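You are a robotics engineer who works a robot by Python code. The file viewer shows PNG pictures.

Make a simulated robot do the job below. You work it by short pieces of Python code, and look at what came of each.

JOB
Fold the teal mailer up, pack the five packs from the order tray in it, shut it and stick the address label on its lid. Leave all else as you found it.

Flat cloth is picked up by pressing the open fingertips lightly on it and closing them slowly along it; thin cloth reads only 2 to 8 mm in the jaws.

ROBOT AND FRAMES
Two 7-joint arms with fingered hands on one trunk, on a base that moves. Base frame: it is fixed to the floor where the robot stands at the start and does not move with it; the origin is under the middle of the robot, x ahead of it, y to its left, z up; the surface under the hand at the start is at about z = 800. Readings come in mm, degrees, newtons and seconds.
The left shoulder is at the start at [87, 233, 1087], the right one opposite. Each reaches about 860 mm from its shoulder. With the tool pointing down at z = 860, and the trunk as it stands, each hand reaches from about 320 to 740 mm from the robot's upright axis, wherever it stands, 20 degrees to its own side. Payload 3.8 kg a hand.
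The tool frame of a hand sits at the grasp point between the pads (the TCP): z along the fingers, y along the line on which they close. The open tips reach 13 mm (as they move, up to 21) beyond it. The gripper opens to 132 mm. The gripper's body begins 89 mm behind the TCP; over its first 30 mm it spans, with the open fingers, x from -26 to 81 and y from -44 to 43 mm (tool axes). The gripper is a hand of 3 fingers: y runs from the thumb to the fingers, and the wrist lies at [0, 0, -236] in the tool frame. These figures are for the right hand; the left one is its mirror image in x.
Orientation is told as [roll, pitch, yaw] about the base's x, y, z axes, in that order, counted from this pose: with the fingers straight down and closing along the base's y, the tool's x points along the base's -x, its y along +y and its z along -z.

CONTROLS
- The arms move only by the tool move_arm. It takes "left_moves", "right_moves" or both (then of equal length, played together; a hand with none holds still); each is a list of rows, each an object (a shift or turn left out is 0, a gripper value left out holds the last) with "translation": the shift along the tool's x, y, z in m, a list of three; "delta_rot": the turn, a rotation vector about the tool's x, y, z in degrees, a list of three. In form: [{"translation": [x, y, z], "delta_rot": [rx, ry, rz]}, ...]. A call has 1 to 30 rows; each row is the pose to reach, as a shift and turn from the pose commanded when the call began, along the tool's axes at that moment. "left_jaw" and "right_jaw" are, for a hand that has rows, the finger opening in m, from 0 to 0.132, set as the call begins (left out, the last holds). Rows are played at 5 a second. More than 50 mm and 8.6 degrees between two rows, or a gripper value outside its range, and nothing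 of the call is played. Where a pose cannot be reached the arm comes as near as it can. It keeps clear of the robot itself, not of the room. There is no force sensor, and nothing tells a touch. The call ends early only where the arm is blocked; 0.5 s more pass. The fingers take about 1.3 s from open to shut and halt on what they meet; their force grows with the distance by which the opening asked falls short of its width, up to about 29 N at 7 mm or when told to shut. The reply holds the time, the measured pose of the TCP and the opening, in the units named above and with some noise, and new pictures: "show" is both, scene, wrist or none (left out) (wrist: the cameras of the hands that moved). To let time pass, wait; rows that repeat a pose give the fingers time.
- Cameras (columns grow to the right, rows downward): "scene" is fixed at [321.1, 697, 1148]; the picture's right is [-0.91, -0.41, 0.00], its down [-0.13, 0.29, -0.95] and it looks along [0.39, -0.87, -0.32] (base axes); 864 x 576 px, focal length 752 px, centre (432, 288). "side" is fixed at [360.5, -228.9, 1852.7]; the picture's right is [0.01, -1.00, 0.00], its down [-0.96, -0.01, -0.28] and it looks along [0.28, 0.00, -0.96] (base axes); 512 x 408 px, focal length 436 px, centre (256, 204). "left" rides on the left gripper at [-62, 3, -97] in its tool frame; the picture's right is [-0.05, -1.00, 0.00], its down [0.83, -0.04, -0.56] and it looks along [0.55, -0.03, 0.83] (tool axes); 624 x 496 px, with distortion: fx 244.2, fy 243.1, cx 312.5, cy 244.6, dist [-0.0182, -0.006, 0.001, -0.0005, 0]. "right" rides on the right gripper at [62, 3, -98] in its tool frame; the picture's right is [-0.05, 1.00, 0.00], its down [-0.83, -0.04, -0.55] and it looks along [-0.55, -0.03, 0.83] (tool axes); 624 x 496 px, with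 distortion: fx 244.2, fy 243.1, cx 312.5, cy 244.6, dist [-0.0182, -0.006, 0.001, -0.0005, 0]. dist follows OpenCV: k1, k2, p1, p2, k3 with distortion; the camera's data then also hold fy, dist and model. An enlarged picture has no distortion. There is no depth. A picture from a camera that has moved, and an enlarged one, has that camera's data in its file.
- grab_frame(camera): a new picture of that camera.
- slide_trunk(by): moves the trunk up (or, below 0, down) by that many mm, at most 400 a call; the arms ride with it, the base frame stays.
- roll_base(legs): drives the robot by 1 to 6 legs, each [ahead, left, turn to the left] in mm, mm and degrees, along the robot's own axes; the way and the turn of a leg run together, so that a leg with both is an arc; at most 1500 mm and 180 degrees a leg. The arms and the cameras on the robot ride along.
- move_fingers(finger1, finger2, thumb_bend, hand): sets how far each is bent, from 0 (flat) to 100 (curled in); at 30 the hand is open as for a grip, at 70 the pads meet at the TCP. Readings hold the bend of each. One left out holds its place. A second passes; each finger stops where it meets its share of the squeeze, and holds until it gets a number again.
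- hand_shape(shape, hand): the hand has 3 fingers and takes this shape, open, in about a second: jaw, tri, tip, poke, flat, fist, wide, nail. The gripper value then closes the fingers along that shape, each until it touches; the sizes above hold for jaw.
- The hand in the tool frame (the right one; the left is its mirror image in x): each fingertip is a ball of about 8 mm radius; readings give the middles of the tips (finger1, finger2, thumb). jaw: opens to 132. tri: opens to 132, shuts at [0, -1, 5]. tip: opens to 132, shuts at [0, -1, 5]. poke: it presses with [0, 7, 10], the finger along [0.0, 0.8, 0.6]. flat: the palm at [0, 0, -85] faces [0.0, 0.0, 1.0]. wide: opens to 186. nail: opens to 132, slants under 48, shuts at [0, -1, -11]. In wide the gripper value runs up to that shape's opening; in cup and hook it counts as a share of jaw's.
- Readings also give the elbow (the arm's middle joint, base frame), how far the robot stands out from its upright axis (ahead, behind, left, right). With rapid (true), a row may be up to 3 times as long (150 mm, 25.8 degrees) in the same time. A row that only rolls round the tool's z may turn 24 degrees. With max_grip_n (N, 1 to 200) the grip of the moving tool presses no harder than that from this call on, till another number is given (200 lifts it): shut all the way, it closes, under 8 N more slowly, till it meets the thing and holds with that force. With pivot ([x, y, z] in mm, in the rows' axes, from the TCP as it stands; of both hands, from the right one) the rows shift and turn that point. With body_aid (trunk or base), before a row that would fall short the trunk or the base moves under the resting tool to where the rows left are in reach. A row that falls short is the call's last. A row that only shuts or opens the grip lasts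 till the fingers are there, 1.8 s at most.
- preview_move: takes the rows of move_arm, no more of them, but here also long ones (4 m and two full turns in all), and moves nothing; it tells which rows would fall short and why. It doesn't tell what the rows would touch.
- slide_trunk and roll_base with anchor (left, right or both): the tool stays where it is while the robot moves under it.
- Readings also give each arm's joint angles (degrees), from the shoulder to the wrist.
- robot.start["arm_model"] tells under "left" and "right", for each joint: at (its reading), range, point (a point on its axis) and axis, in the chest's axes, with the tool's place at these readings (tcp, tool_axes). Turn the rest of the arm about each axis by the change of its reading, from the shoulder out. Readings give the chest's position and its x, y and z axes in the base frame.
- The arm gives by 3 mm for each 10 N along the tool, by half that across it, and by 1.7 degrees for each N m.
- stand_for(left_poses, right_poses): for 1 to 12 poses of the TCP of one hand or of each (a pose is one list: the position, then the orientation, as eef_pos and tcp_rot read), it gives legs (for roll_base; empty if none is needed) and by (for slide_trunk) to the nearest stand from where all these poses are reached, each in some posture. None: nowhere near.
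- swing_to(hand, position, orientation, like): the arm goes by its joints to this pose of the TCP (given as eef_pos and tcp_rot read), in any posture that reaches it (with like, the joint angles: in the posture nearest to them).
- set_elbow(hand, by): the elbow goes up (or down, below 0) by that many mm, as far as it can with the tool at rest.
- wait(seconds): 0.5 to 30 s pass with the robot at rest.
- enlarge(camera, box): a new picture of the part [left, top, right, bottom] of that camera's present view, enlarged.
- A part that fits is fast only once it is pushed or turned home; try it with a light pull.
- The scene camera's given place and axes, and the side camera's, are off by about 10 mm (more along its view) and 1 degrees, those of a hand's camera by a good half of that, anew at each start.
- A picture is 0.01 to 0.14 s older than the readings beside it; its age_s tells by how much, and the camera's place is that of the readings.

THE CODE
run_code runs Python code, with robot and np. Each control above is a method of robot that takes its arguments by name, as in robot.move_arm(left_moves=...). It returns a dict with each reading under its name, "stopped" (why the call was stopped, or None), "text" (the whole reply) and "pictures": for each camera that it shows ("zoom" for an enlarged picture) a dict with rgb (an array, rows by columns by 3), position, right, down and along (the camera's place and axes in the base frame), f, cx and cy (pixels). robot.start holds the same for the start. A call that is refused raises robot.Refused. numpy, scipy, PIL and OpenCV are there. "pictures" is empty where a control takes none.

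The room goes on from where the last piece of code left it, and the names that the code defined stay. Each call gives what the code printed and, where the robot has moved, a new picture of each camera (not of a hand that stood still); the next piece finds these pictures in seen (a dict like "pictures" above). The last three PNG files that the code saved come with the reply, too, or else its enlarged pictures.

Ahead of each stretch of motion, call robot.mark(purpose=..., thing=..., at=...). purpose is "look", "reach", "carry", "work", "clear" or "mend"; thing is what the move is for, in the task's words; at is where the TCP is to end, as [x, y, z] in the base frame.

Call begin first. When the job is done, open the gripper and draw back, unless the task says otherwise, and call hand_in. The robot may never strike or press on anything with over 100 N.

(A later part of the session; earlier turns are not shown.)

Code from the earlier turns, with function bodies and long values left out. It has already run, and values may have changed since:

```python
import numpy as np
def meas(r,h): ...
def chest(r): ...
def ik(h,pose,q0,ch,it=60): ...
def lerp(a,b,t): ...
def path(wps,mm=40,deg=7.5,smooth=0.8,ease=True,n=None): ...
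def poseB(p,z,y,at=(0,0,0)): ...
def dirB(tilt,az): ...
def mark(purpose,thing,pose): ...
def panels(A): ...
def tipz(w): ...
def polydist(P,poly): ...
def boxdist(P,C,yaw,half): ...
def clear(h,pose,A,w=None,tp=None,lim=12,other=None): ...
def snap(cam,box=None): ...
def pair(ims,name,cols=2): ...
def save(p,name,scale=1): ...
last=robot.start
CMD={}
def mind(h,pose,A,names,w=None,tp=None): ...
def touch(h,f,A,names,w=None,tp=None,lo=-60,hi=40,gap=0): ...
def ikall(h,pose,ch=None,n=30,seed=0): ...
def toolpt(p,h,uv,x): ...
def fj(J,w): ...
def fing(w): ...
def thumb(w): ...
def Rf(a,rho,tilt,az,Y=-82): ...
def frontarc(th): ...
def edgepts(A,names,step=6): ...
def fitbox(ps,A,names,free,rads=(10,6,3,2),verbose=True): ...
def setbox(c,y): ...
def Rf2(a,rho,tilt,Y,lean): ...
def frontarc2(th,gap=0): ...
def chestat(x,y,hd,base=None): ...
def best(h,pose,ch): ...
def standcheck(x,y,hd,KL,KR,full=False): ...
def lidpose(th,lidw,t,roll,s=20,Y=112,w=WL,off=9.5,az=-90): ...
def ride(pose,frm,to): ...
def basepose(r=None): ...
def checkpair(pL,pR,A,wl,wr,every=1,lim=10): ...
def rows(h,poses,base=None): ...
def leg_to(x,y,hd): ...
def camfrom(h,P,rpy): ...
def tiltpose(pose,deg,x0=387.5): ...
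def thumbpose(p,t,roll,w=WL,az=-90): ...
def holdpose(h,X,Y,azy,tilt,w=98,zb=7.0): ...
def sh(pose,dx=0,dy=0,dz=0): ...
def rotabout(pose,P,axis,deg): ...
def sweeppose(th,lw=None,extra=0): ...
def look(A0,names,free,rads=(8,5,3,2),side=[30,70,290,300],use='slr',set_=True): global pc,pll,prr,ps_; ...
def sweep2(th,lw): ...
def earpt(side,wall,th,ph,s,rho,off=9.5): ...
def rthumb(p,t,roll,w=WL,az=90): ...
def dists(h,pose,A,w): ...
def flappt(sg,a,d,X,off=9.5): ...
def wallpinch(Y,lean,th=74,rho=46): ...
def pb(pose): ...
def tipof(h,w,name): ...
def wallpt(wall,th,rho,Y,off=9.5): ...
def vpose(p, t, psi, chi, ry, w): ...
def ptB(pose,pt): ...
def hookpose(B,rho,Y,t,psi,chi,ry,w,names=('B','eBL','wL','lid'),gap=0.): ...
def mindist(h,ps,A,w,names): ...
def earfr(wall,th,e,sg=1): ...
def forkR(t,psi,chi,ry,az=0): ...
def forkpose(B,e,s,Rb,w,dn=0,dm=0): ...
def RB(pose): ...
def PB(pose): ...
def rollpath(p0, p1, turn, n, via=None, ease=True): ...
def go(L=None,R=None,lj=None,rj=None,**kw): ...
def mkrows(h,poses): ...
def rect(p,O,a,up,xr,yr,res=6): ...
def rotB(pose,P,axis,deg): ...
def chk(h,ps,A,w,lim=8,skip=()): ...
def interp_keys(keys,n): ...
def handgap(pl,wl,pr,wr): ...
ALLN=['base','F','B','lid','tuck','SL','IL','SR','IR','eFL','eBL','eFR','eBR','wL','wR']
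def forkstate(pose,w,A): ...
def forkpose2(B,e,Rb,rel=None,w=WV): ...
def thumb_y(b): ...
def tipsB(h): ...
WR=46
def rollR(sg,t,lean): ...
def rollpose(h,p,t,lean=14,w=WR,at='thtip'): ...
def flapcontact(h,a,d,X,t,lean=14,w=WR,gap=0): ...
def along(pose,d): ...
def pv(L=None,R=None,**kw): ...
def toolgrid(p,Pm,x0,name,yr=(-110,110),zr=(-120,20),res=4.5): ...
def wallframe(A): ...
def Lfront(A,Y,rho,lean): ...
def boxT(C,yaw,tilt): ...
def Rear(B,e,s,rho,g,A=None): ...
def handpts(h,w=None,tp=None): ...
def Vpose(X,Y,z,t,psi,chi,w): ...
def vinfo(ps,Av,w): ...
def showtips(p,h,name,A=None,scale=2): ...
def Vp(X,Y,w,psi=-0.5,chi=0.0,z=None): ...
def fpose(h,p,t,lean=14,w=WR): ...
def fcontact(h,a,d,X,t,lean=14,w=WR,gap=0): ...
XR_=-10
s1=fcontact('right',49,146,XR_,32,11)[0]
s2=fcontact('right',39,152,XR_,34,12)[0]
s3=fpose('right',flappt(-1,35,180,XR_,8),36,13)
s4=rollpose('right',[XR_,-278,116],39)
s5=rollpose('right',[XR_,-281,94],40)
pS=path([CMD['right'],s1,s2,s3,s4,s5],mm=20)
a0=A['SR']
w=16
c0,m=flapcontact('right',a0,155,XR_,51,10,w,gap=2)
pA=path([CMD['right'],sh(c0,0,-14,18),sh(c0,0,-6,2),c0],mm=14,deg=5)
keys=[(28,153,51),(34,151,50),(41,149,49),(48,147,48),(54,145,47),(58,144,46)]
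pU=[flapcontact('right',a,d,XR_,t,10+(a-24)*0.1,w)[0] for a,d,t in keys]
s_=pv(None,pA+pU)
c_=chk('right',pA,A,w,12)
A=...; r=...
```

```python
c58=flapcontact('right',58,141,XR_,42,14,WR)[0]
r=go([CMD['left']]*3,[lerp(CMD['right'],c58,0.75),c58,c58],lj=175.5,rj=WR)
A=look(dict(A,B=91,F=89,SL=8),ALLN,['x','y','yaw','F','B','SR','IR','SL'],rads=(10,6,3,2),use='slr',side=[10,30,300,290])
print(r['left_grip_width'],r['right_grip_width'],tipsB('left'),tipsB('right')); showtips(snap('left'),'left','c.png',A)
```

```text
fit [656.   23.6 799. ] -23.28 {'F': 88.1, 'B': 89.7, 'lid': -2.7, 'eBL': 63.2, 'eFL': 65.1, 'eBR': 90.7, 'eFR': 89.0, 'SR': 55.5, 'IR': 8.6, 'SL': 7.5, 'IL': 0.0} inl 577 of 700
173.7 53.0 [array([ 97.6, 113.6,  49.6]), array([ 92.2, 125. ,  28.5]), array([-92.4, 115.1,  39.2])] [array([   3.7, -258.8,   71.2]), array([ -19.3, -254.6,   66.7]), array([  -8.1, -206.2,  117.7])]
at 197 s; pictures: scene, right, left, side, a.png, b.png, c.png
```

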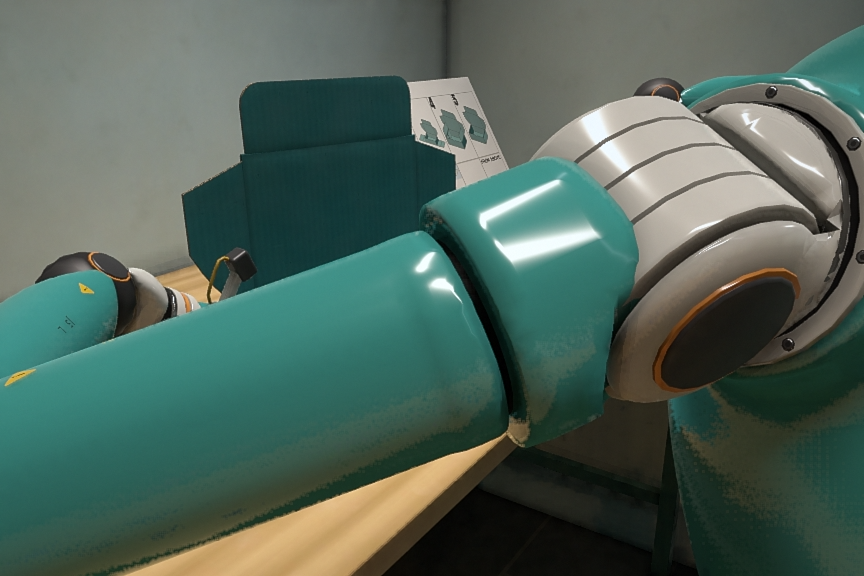

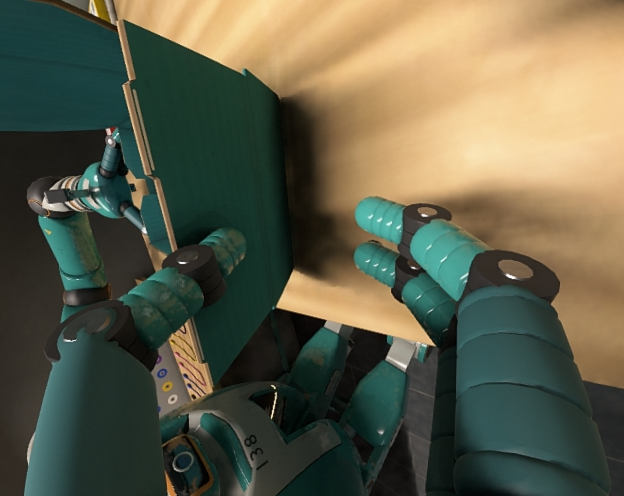

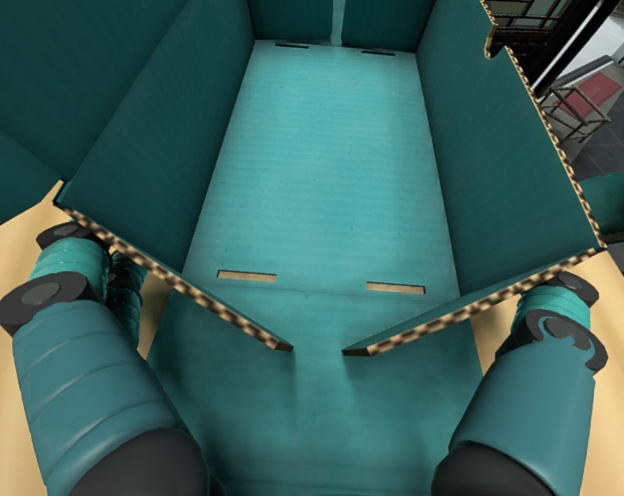

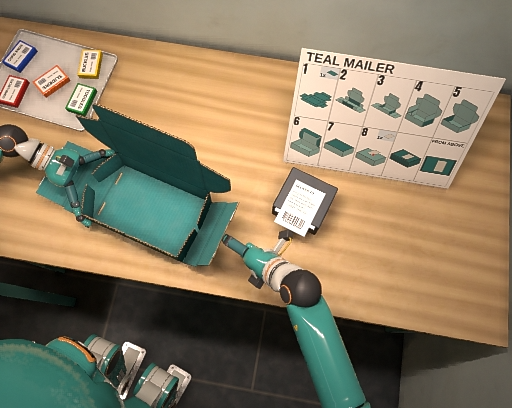

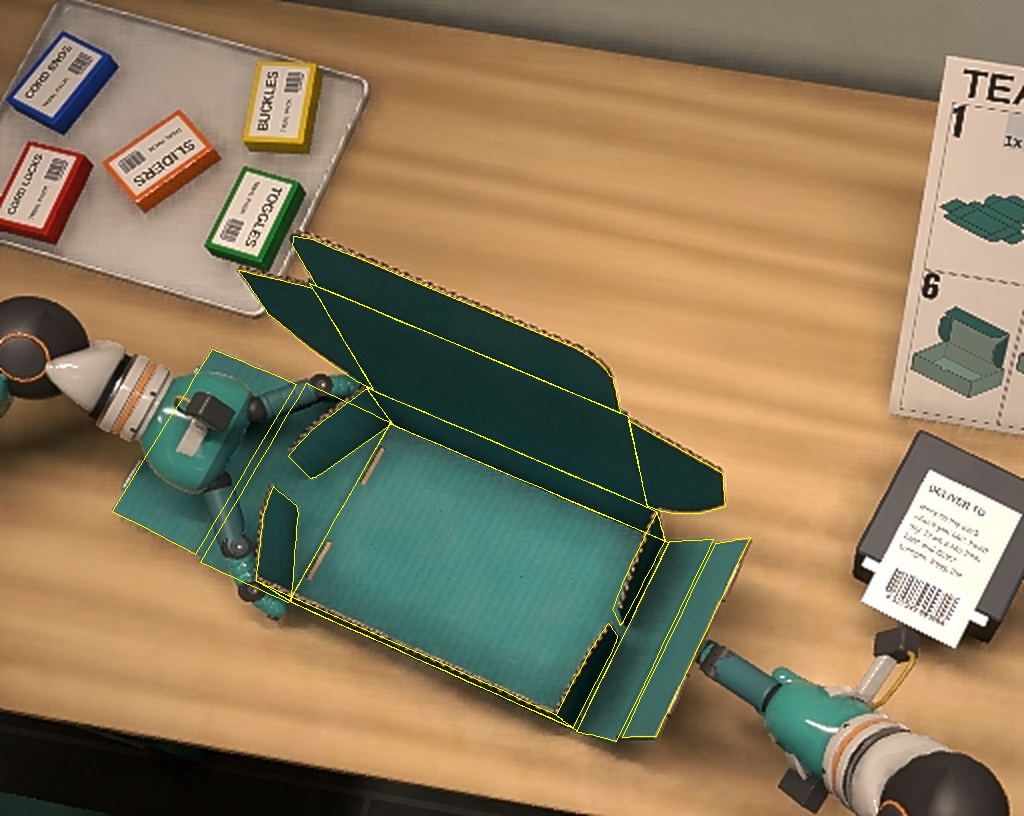

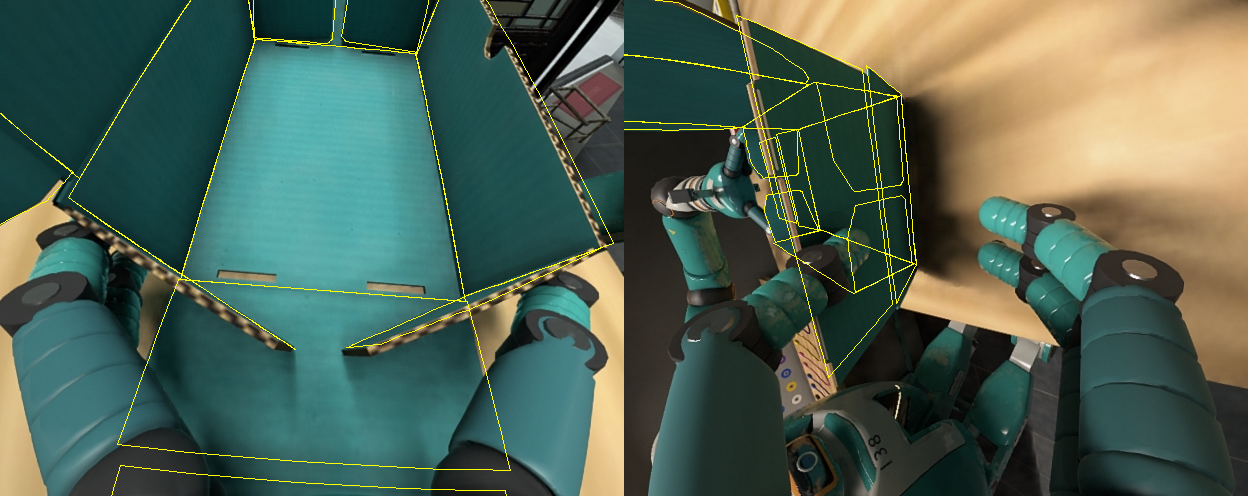

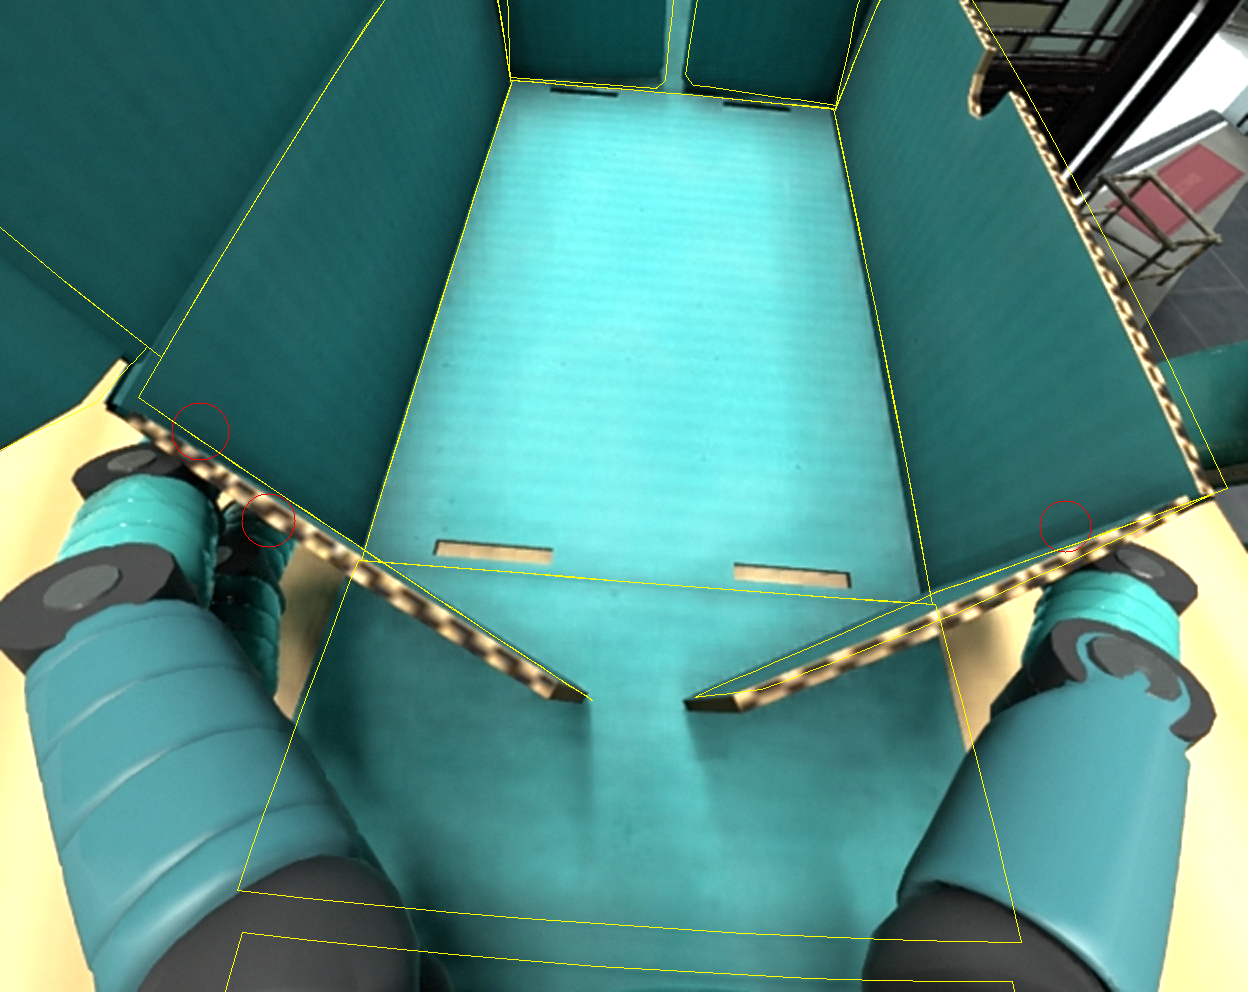

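```python
print(last['right_fingertips'])
def chainpt(sg,a,b,r,X,off=9.3):
    D=lambda th:np.array([-np.cos(np.radians(th)),np.sin(np.radians(th))]); N=lambda th:np.array([-np.sin(np.radians(th)),-np.cos(np.radians(th))])
    p=np.array([0,1.5])+75.3*D(a)+6.7*D(a+b/2)+r*D(a+b)+off*N(a+b)
    return np.array([X,sg*(126-p[0]),p[1]])
def tpose(h,p,t,lean=14,tip=None):
    sg=1 if h=='left' else -1; R=rollR(sg,t,lean)
    return poseB(p,R[:,2],R[:,1],at=np.array(last[h+'_fingertips'][2]) if tip is None else tip)
keys=[(63,9,58,41),(71,9,57.5,40),(79,10,57,38),(86,11,56,36),(90,15,55,35),(90,23,54,33),(90,31,53,32)]
pU=[tpose('right',chainpt(-1,a,b,r_,XR_),t) for a,b,r_,t in keys]
print(chk('right',pU,[dict(A,SR=k[0],IR=k[1]) for k in keys],50,20),[ptB(p_,last['right_fingertips'][2]).round(0).tolist() for p_ in pU]); s_=pv(None,pU); print(s_)
if s_.startswith('every'):
    mark('work','right side wall of the mailer',pU[-1])
    r=go(None,pU)
    A=look(dict(A,SR=90,IR=30),ALLN,['x','y','yaw','F','B','SR','IR'],rads=(12,8,5,3,2),use='slr',side=[10,30,300,290])
    print(r['left_grip_width'],r['right_grip_width'],tipsB('left'),tipsB('right'))
```

```text
[[11.7, 31.3, 4.7], [-12.1, 31.0, 5.1], [0.5, -39.0, 2.7]]
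{'IR': (-1.4, 6)} [[-10.0, -190.0, 127.0], [-10.0, -171.0, 134.0], [-10.0, -151.0, 139.0], [-10.0, -133.0, 140.0], [-10.0, -120.0, 139.0], [-10.0, -112.0, 137.0], [-10.0, -105.0, 133.0]]
every row is in reach
fit [655.   25.3 799. ] -23.99 {'F': 88.7, 'B': 90.7, 'lid': -2.7, 'eBL': 63.2, 'eFL': 65.1, 'eBR': 90.7, 'eFR': 89.0, 'SR': 90.1, 'IR': 31.9, 'SL': 7.5, 'IL': 0.0} inl 518 of 629
174.6 45.5 [array([ 96.6, 114.4,  51.3]), array([ 93.7, 126.9,  30.3]), array([-91.4, 115.6,  39.4])] [array([   4.8, -164.8,   94.5]), array([ -18.2, -161.6,   89.5]), array([  -7.4, -111. ,  125.6])]
at 199 s; pictures: scene, right, side, a.png, b.png
```

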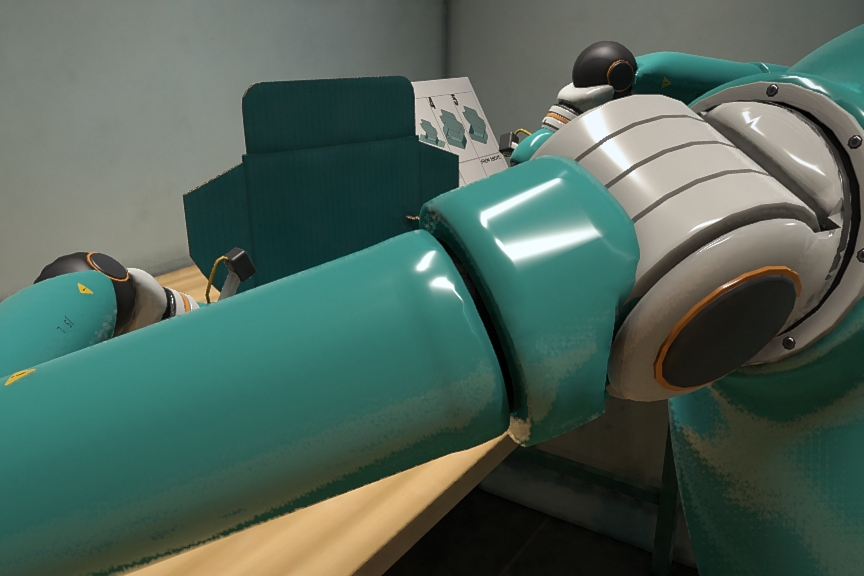

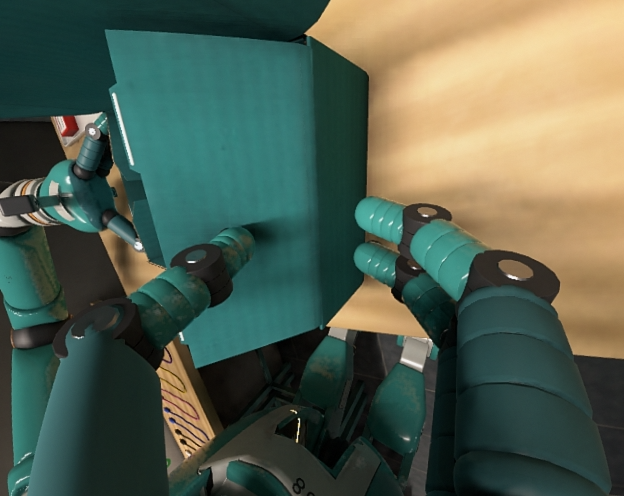

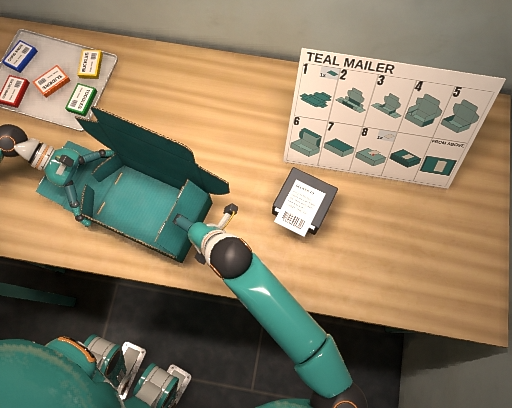

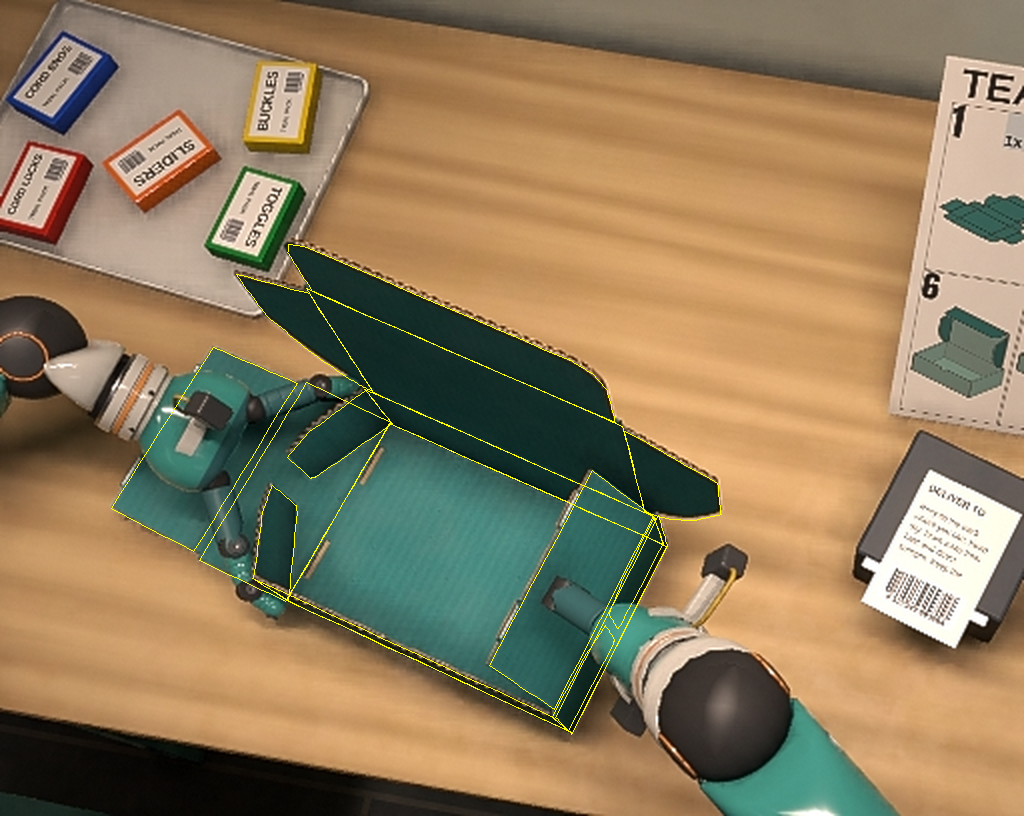

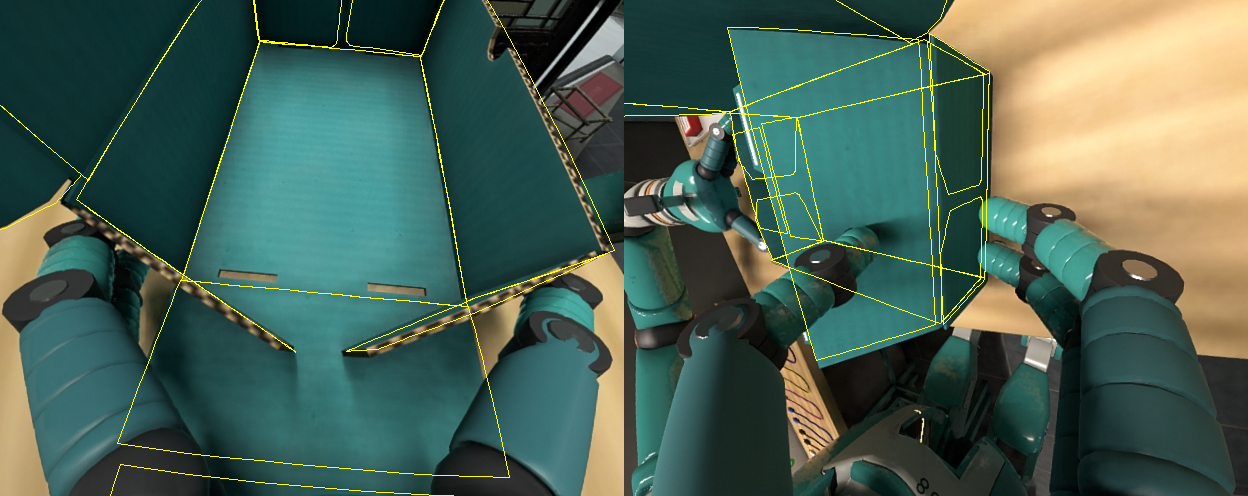

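```python
W3=26
def toppt(sg,b,R,X,off=9.8):
    th=np.radians(90+b); return np.array([X,sg*(126-(-np.cos(th)*R-np.sin(th)*off)),76.8+np.sin(th)*R-np.cos(th)*off])
tp3=tipof('right',W3,'thtip'); print(tp3,tipof('right',W3,'f1tip'))
keys=[(33,42,30),(42,36,26),(54,33,21),(66,32,16),(78,31.5,11),(90,31.5,7)]
pU=[tpose('right',toppt(-1,b,R_,XR_+2),t,13,tp3) for b,R_,t in keys]
print([ (ptB(p_,tp3).round(0).tolist(),ptB(p_,tipof('right',W3,'f2tip')).round(0).tolist()) for p_ in pU])
print(chk('right',pU,dict(A,SR=90,IR=0),W3,20,skip=('IR',)),[round(dists('right',p_,dict(A,SR=90,IR=100),W3)['SR'],1) for p_ in pU]); s_=pv(None,pU); print(s_)
if s_.startswith('every'):
    mark('work','right inner panel of the mailer',pU[-1])
    r=go(None,pU,rj=W3)
    A=look(dict(A,SR=90,IR=92),ALLN,['x','y','yaw','F','B','SR','IR'],rads=(12,8,5,3,2),use='slr',side=[10,30,300,290])
    print(r['left_grip_width'],r['right_grip_width'],r['right_fingertips'],tipsB('left'),tipsB('right'))
```

```text
[  0.   -22.12   3.71] [12.   20.42  4.88]
[([-8.0, -111.0, 117.0], [-19.0, -146.0, 93.0]), ([-8.0, -109.0, 110.0], [-19.0, -146.0, 88.0]), ([-8.0, -105.0, 104.0], [-19.0, -143.0, 85.0]), ([-8.0, -101.0, 99.0], [-19.0, -141.0, 83.0]), ([-8.0, -97.0, 93.0], [-19.0, -138.0, 81.0]), ([-8.0, -94.0, 87.0], [-19.0, -136.0, 78.0])]
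{'SR': (0.8, 5), 'eFR': (6.1, 5), 'eBR': (17.4, 5)} [np.float64(16.3), np.float64(13.2), np.float64(9.9), np.float64(6.5), np.float64(3.5), np.float64(0.8)]
every row is in reach
fit [655.3  25.  799. ] -23.99 {'F': 87.7, 'B': 90.8, 'lid': -2.7, 'eBL': 63.2, 'eFL': 65.1, 'eBR': 90.7, 'eFR': 89.0, 'SR': 88.7, 'IR': 94.1, 'SL': 7.5, 'IL': 0.0} inl 498 of 605
174.7 27.8 [[11.8, 20.6, 5.3], [-11.9, 23.1, 6.2], [0.3, -31.4, 6.2]] [array([ 96.5, 114.8,  50.8]), array([ 92.8, 127.3,  30.1]), array([-92.3, 116.4,  40. ])] [array([   2.1, -135. ,   83.1]), array([ -20.8, -136.7,   76.6]), array([ -8.8, -83. ,  86.1])]
at 201 s; pictures: scene, right, side, a.png, b.png
```

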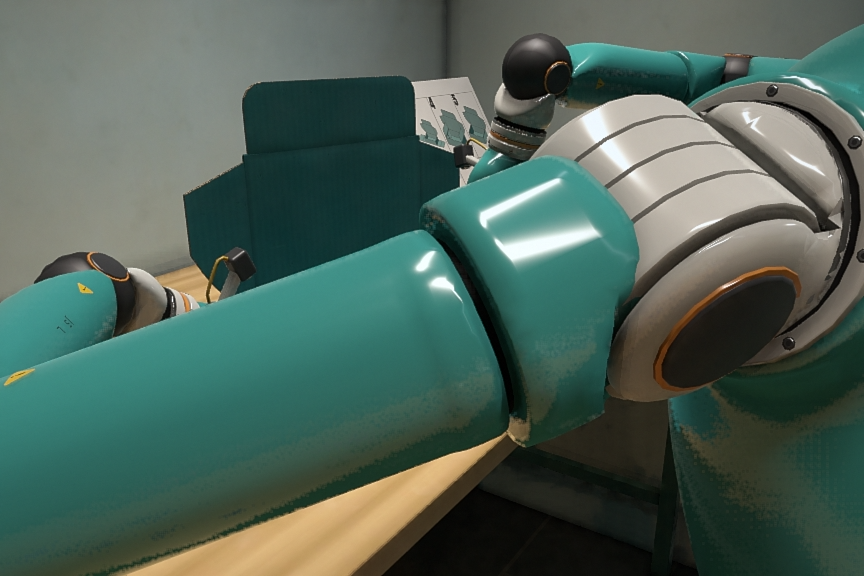

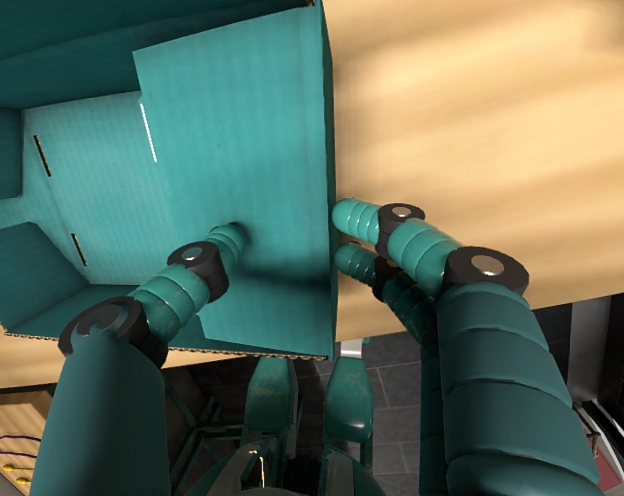

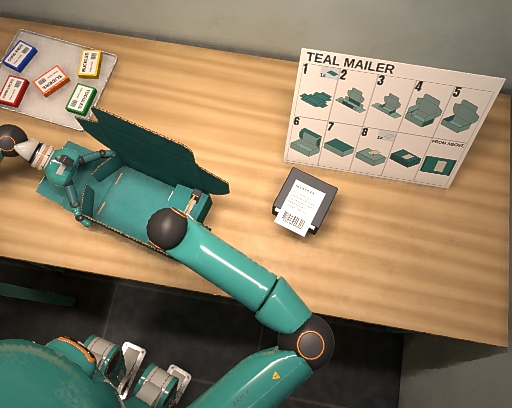

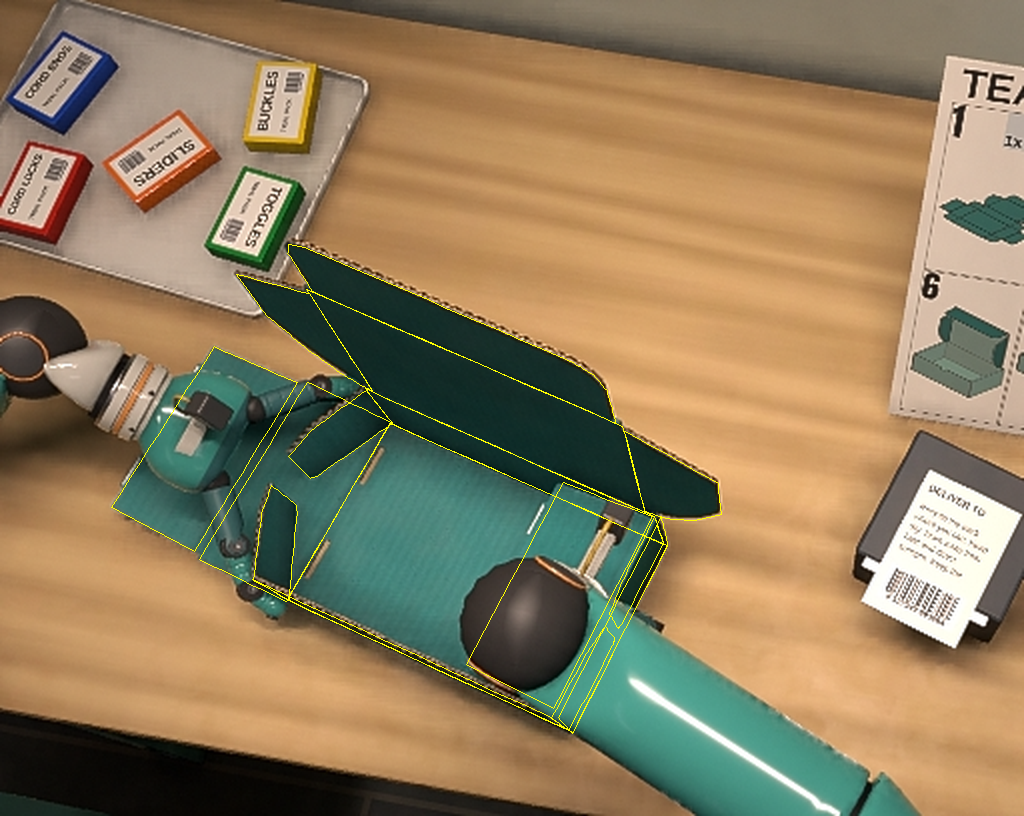

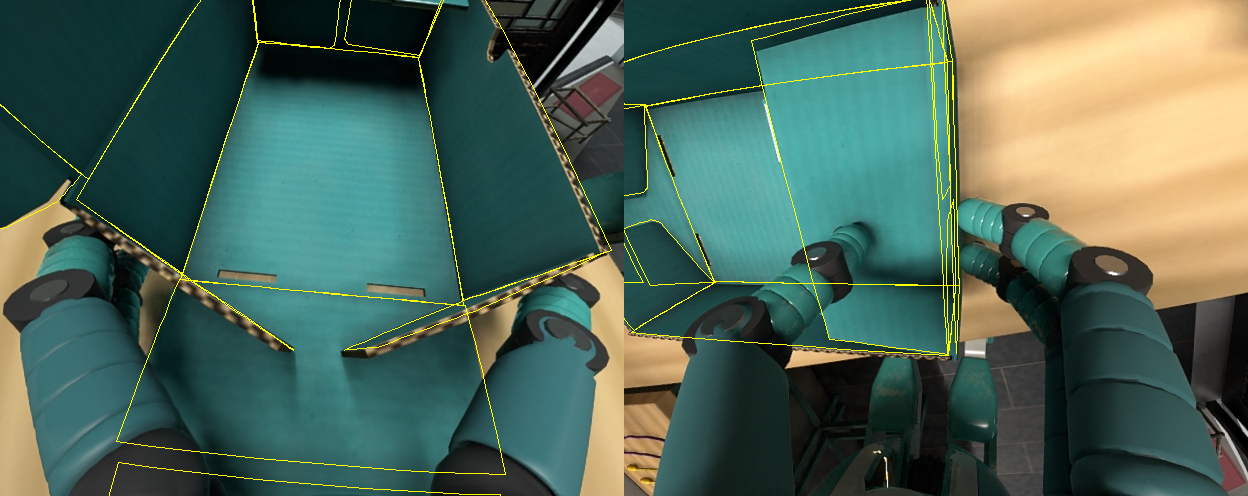

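```python
def straddle(h,X,uf,z,t,w,lean=13):
    sg=1 if h=='left' else -1
    return fpose(h,[X,sg*(126-uf),z],t,lean,w)
print(ptB(CMD['right'],(tipof('right',W3,'f1tip')+tipof('right',W3,'f2tip'))/2))
keys=[(-11,73,6),(-11,65,5),(-11,56,4.5),(-10.8,48,4),(-10.5,41,3.5),(-10.5,36,3)]
pU=[straddle('right',-7,u,z,t,W3) for u,z,t in keys]
print(chk('right',pU,dict(A,SR=90,IR=178),W3,20)); s_=pv(None,pU); print(s_)
if s_.startswith('every'):
    r=go(None,pU)
    A=look(dict(A,SR=89,IR=155),ALLN,['x','y','yaw','F','B','SR','IR'],rads=(12,8,5,3,2),use='slr',side=[10,30,300,290])
    print(r['left_grip_width'],r['right_grip_width'],r['right_fingertips'],tipsB('left'),tipsB('right'))
    save(snap('left',[230,0,450,110]),'c.png',1.5)
```

```text
[  -8.12 -136.39   80.28]
{'eFR': (2.7, 4), 'eBR': (5.1, 5), 'SR': (0.8, 4), 'IR': (8.1, 0)}
every row is in reach
fit [655.   24.8 799. ] -23.87 {'F': 87.8, 'B': 91.4, 'lid': -2.7, 'eBL': 63.2, 'eFL': 65.1, 'eBR': 90.7, 'eFR': 89.0, 'SR': 94.0, 'IR': 154.7, 'SL': 7.5, 'IL': 0.0} inl 477 of 582
173.4 24.9 [[11.9, 18.0, 6.6], [-11.2, 18.7, 6.1], [-0.1, -23.5, 4.1]] [array([ 95.9, 113.4,  50.2]), array([ 93.1, 125.6,  29.8]), array([-92.8, 114.9,  40.2])] [array([   4.1, -132.2,   37.5]), array([ -18.6, -132.6,   32.7]), array([ -8. , -90.7,  39.5])]
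at 203 s; pictures: scene, right, side, a.png, b.png, c.png
```

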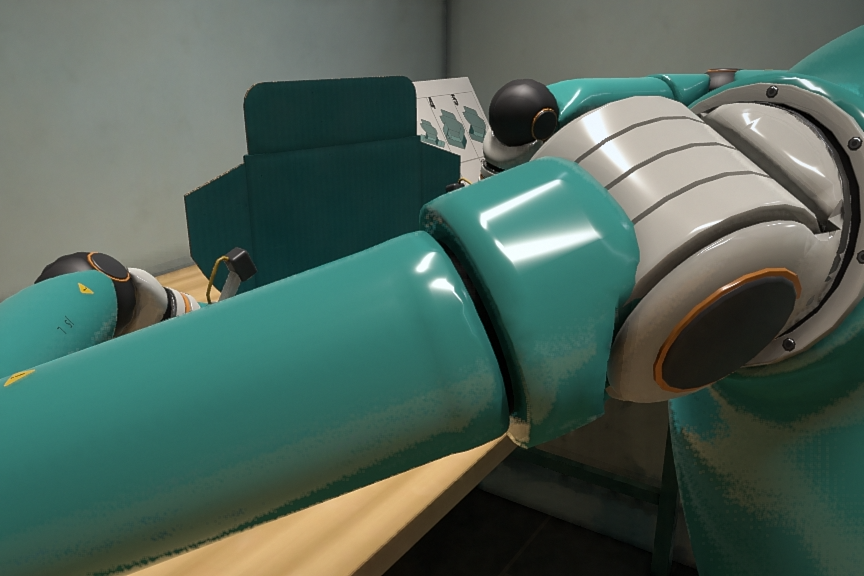

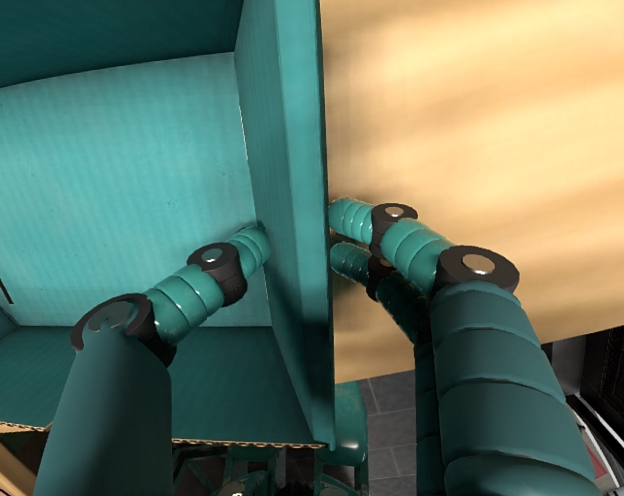

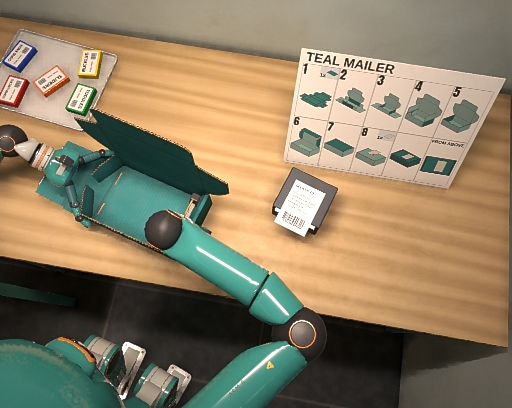

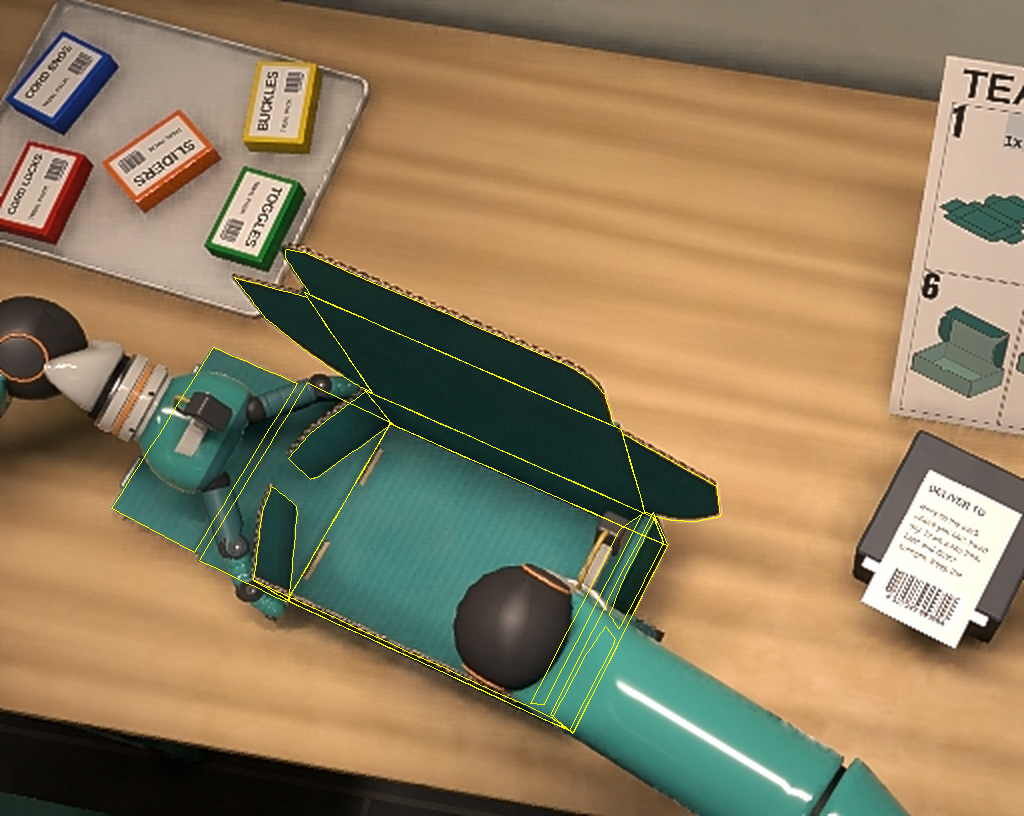

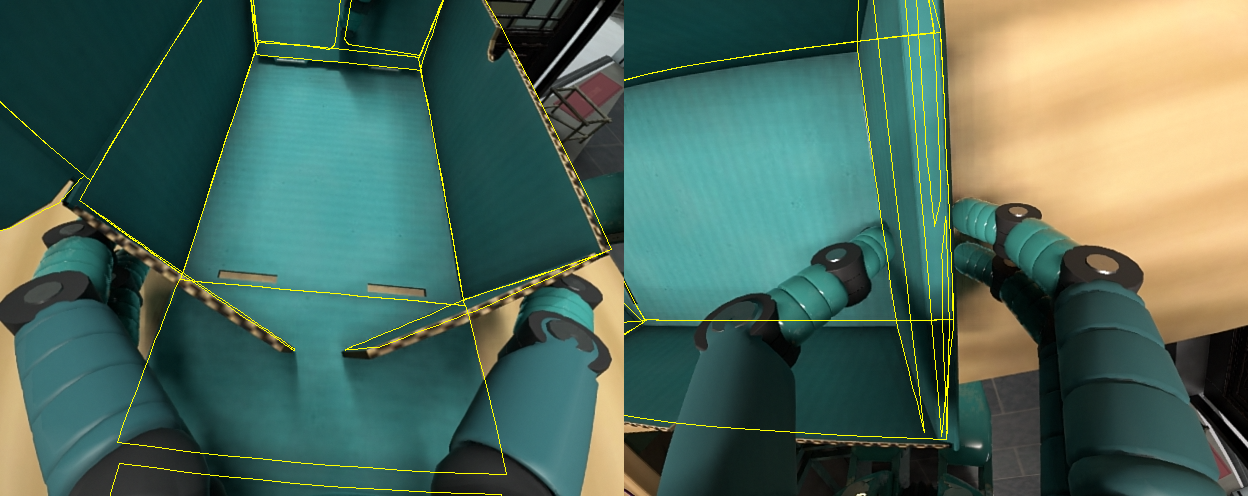

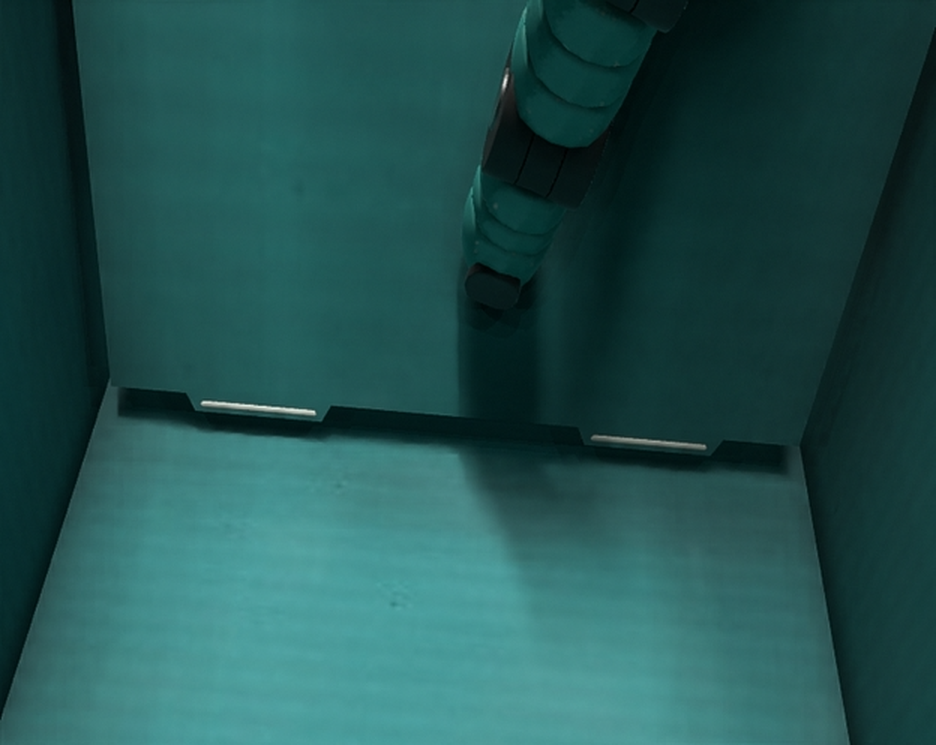

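```python
Rr=rollR(-1,1,13)
pin=poseB([-6,-126+3.6,35],Rr[:,2],Rr[:,1],at=(0,0,4.5))
print(pb(CMD['right']),pb(pin))
mark('work','tabs of the right side wall',pin)
r=go(None,[lerp(CMD['right'],pin,u) for u in (0.35,0.65,0.88,1,1,1,1)],rj=0)
A=look(dict(A,SR=90,IR=180),ALLN,['x','y','yaw','F','B'],rads=(6,3,2),use='slr',side=[10,30,300,290])
print(r['left_grip_width'],r['right_grip_width'],r['right_fingertips'],tipsB('left'),tipsB('right'))
save(snap('left',[230,0,450,110]),'c.png',1.5)
```

```text
P[  -8.2 -116.1   41.8] x[ 0.97 -0.01  0.22] y[-0.   -1.   -0.05] z[ 0.23  0.05 -0.97] P[  -7.  -122.5   39.4] x[ 0.97 -0.    0.22] y[-0.   -1.   -0.02] z[ 0.22  0.02 -0.97]
fit [654.1  23.2 799. ] -23.89 {'F': 88.2, 'B': 91.3, 'lid': -2.7, 'eBL': 63.2, 'eFL': 65.1, 'eBR': 90.7, 'eFR': 89.0, 'SR': 90.0, 'IR': 180.0, 'SL': 7.5, 'IL': 0.0} inl 394 of 484
172.6 22.1 [[12.0, 14.6, 5.0], [-11.3, 14.9, 5.1], [-0.1, -18.0, 1.4]] [array([ 95.6, 113.8,  50.5]), array([ 93.2, 127.1,  29.7]), array([-92.5, 116.4,  40.5])] [array([   5.4, -132.9,   36.6]), array([ -17.3, -133.1,   31.2]), array([  -7.2, -100.3,   38. ])]
at 205 s; pictures: scene, right, side, a.png, b.png, c.png
```

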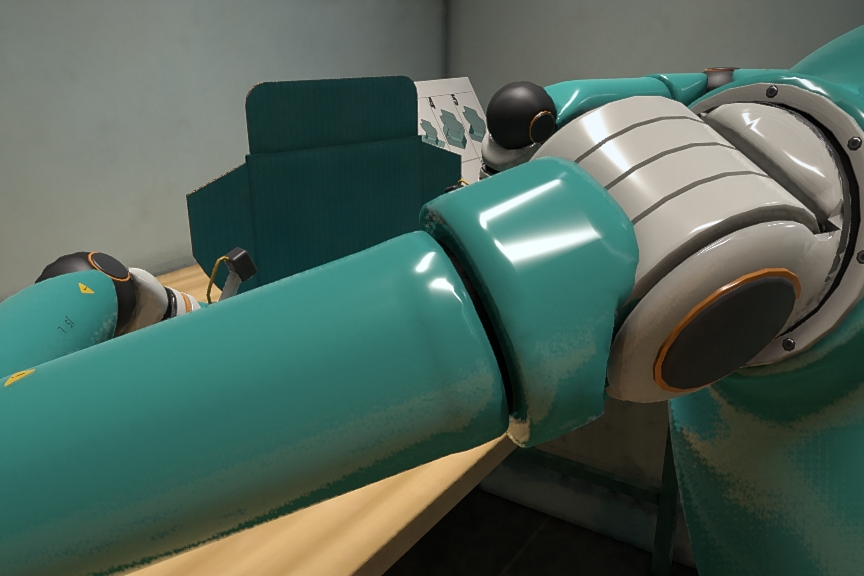

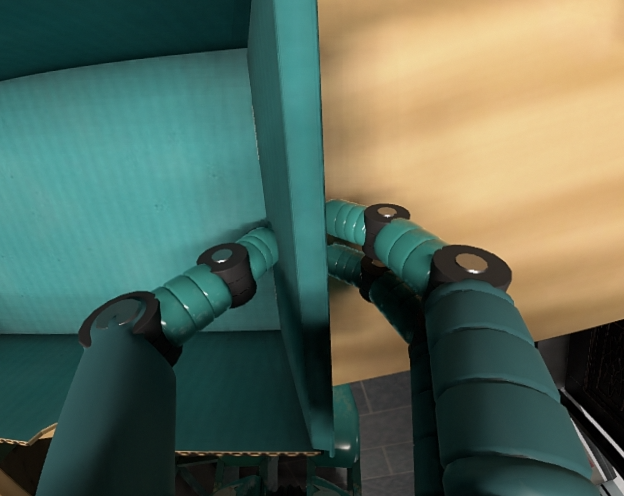

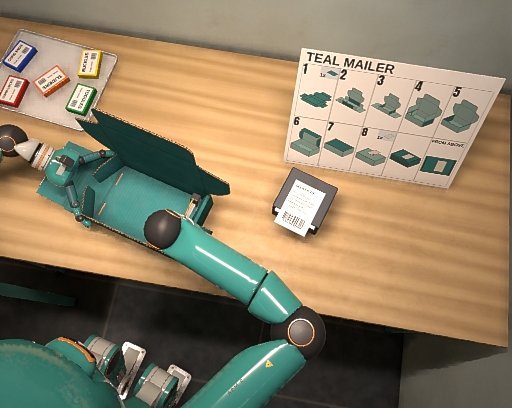

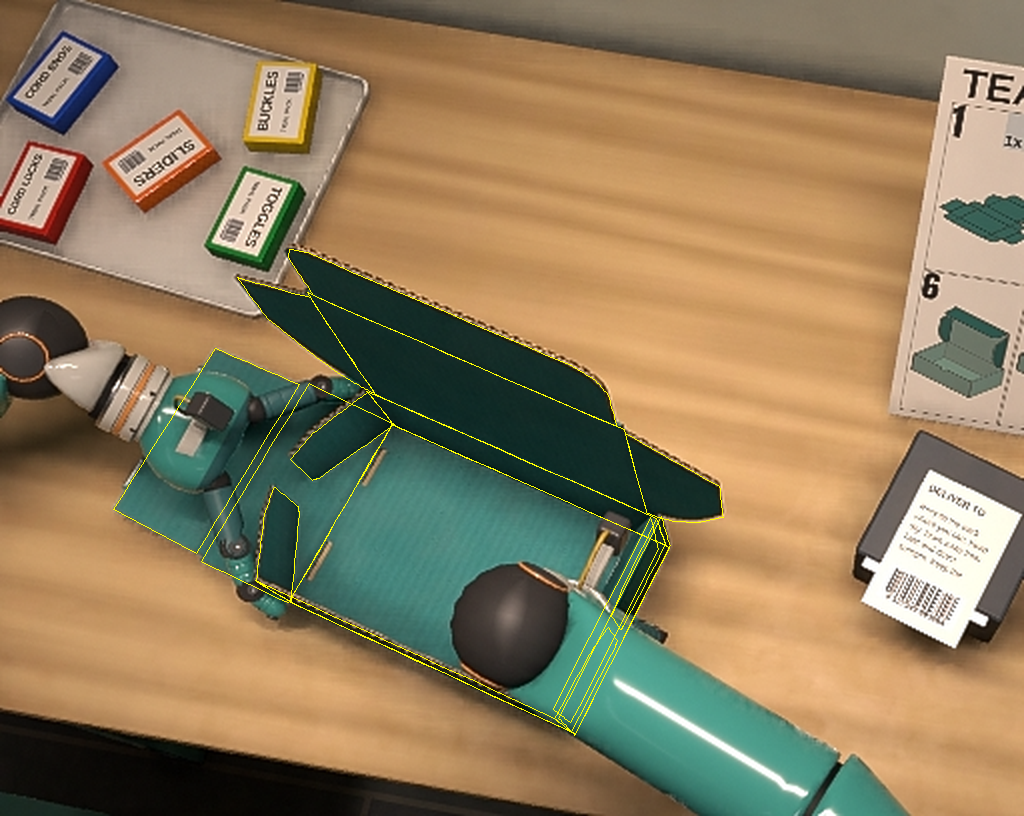

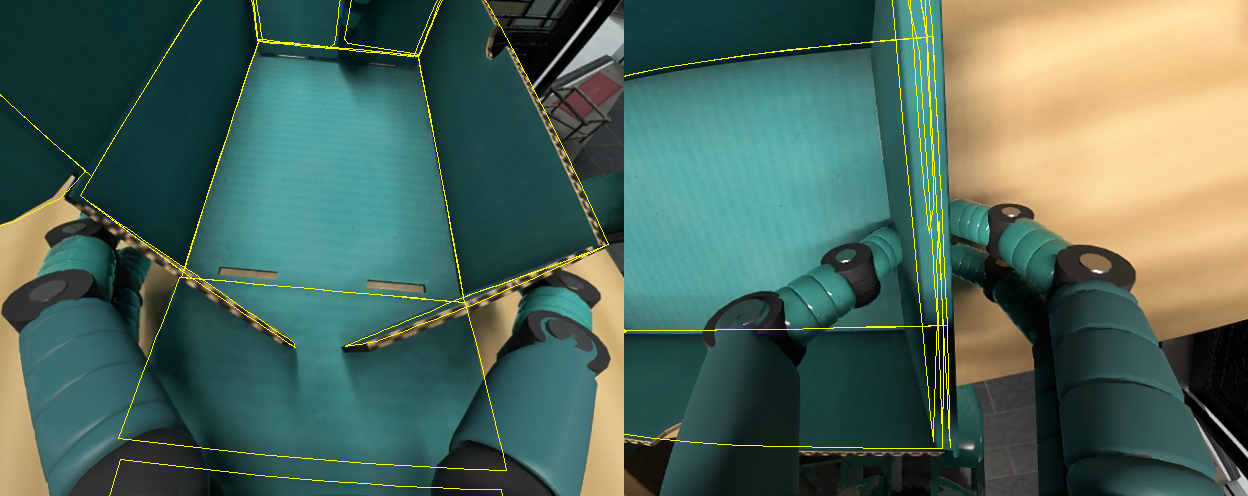

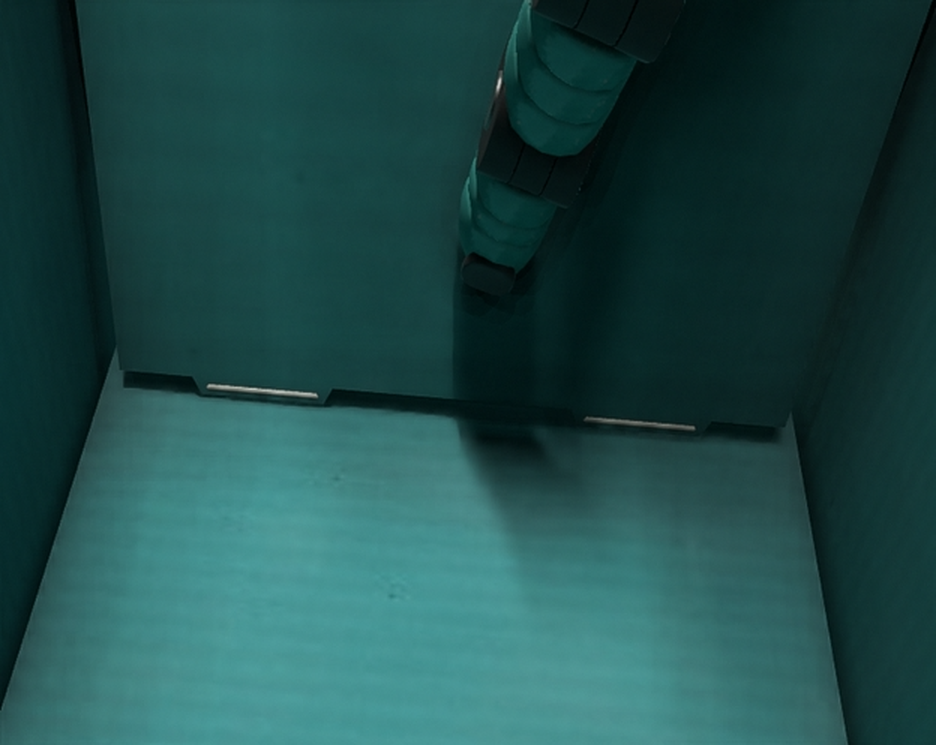

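```python
print(pb(meas(last,'right')),'\n',pb(CMD['right']),'\n',pb(meas(last,'left')),'\n',pb(CMD['left']))
p1=snap('right',[250,380,370,476]); p2=snap('side',[170,195,230,270]); p3=snap('left',[240,20,340,80])
save(p1,'a.png',1.4); save(p2,'b.png',1.6); save(p3,'c.png',1.4)
```

```text
P[  -7.4 -118.4   39. ] x[ 0.97 -0.    0.23] y[ 0.   -1.   -0.02] z[ 0.23  0.02 -0.97] 
 P[  -6.8 -120.6   39.4] x[ 0.97 -0.    0.22] y[ 0.   -1.   -0.02] z[ 0.22  0.02 -0.97] 
 P[  4.8 111.5  35.6] x[-0.01  0.53 -0.85] y[1.   0.05 0.02] z[ 0.05 -0.85 -0.53] 
 P[  4.7 112.4  35.2] x[-0.01  0.53 -0.85] y[1.   0.05 0.02] z[ 0.05 -0.85 -0.53]
at 205 s; pictures: a.png, b.png, c.png
```

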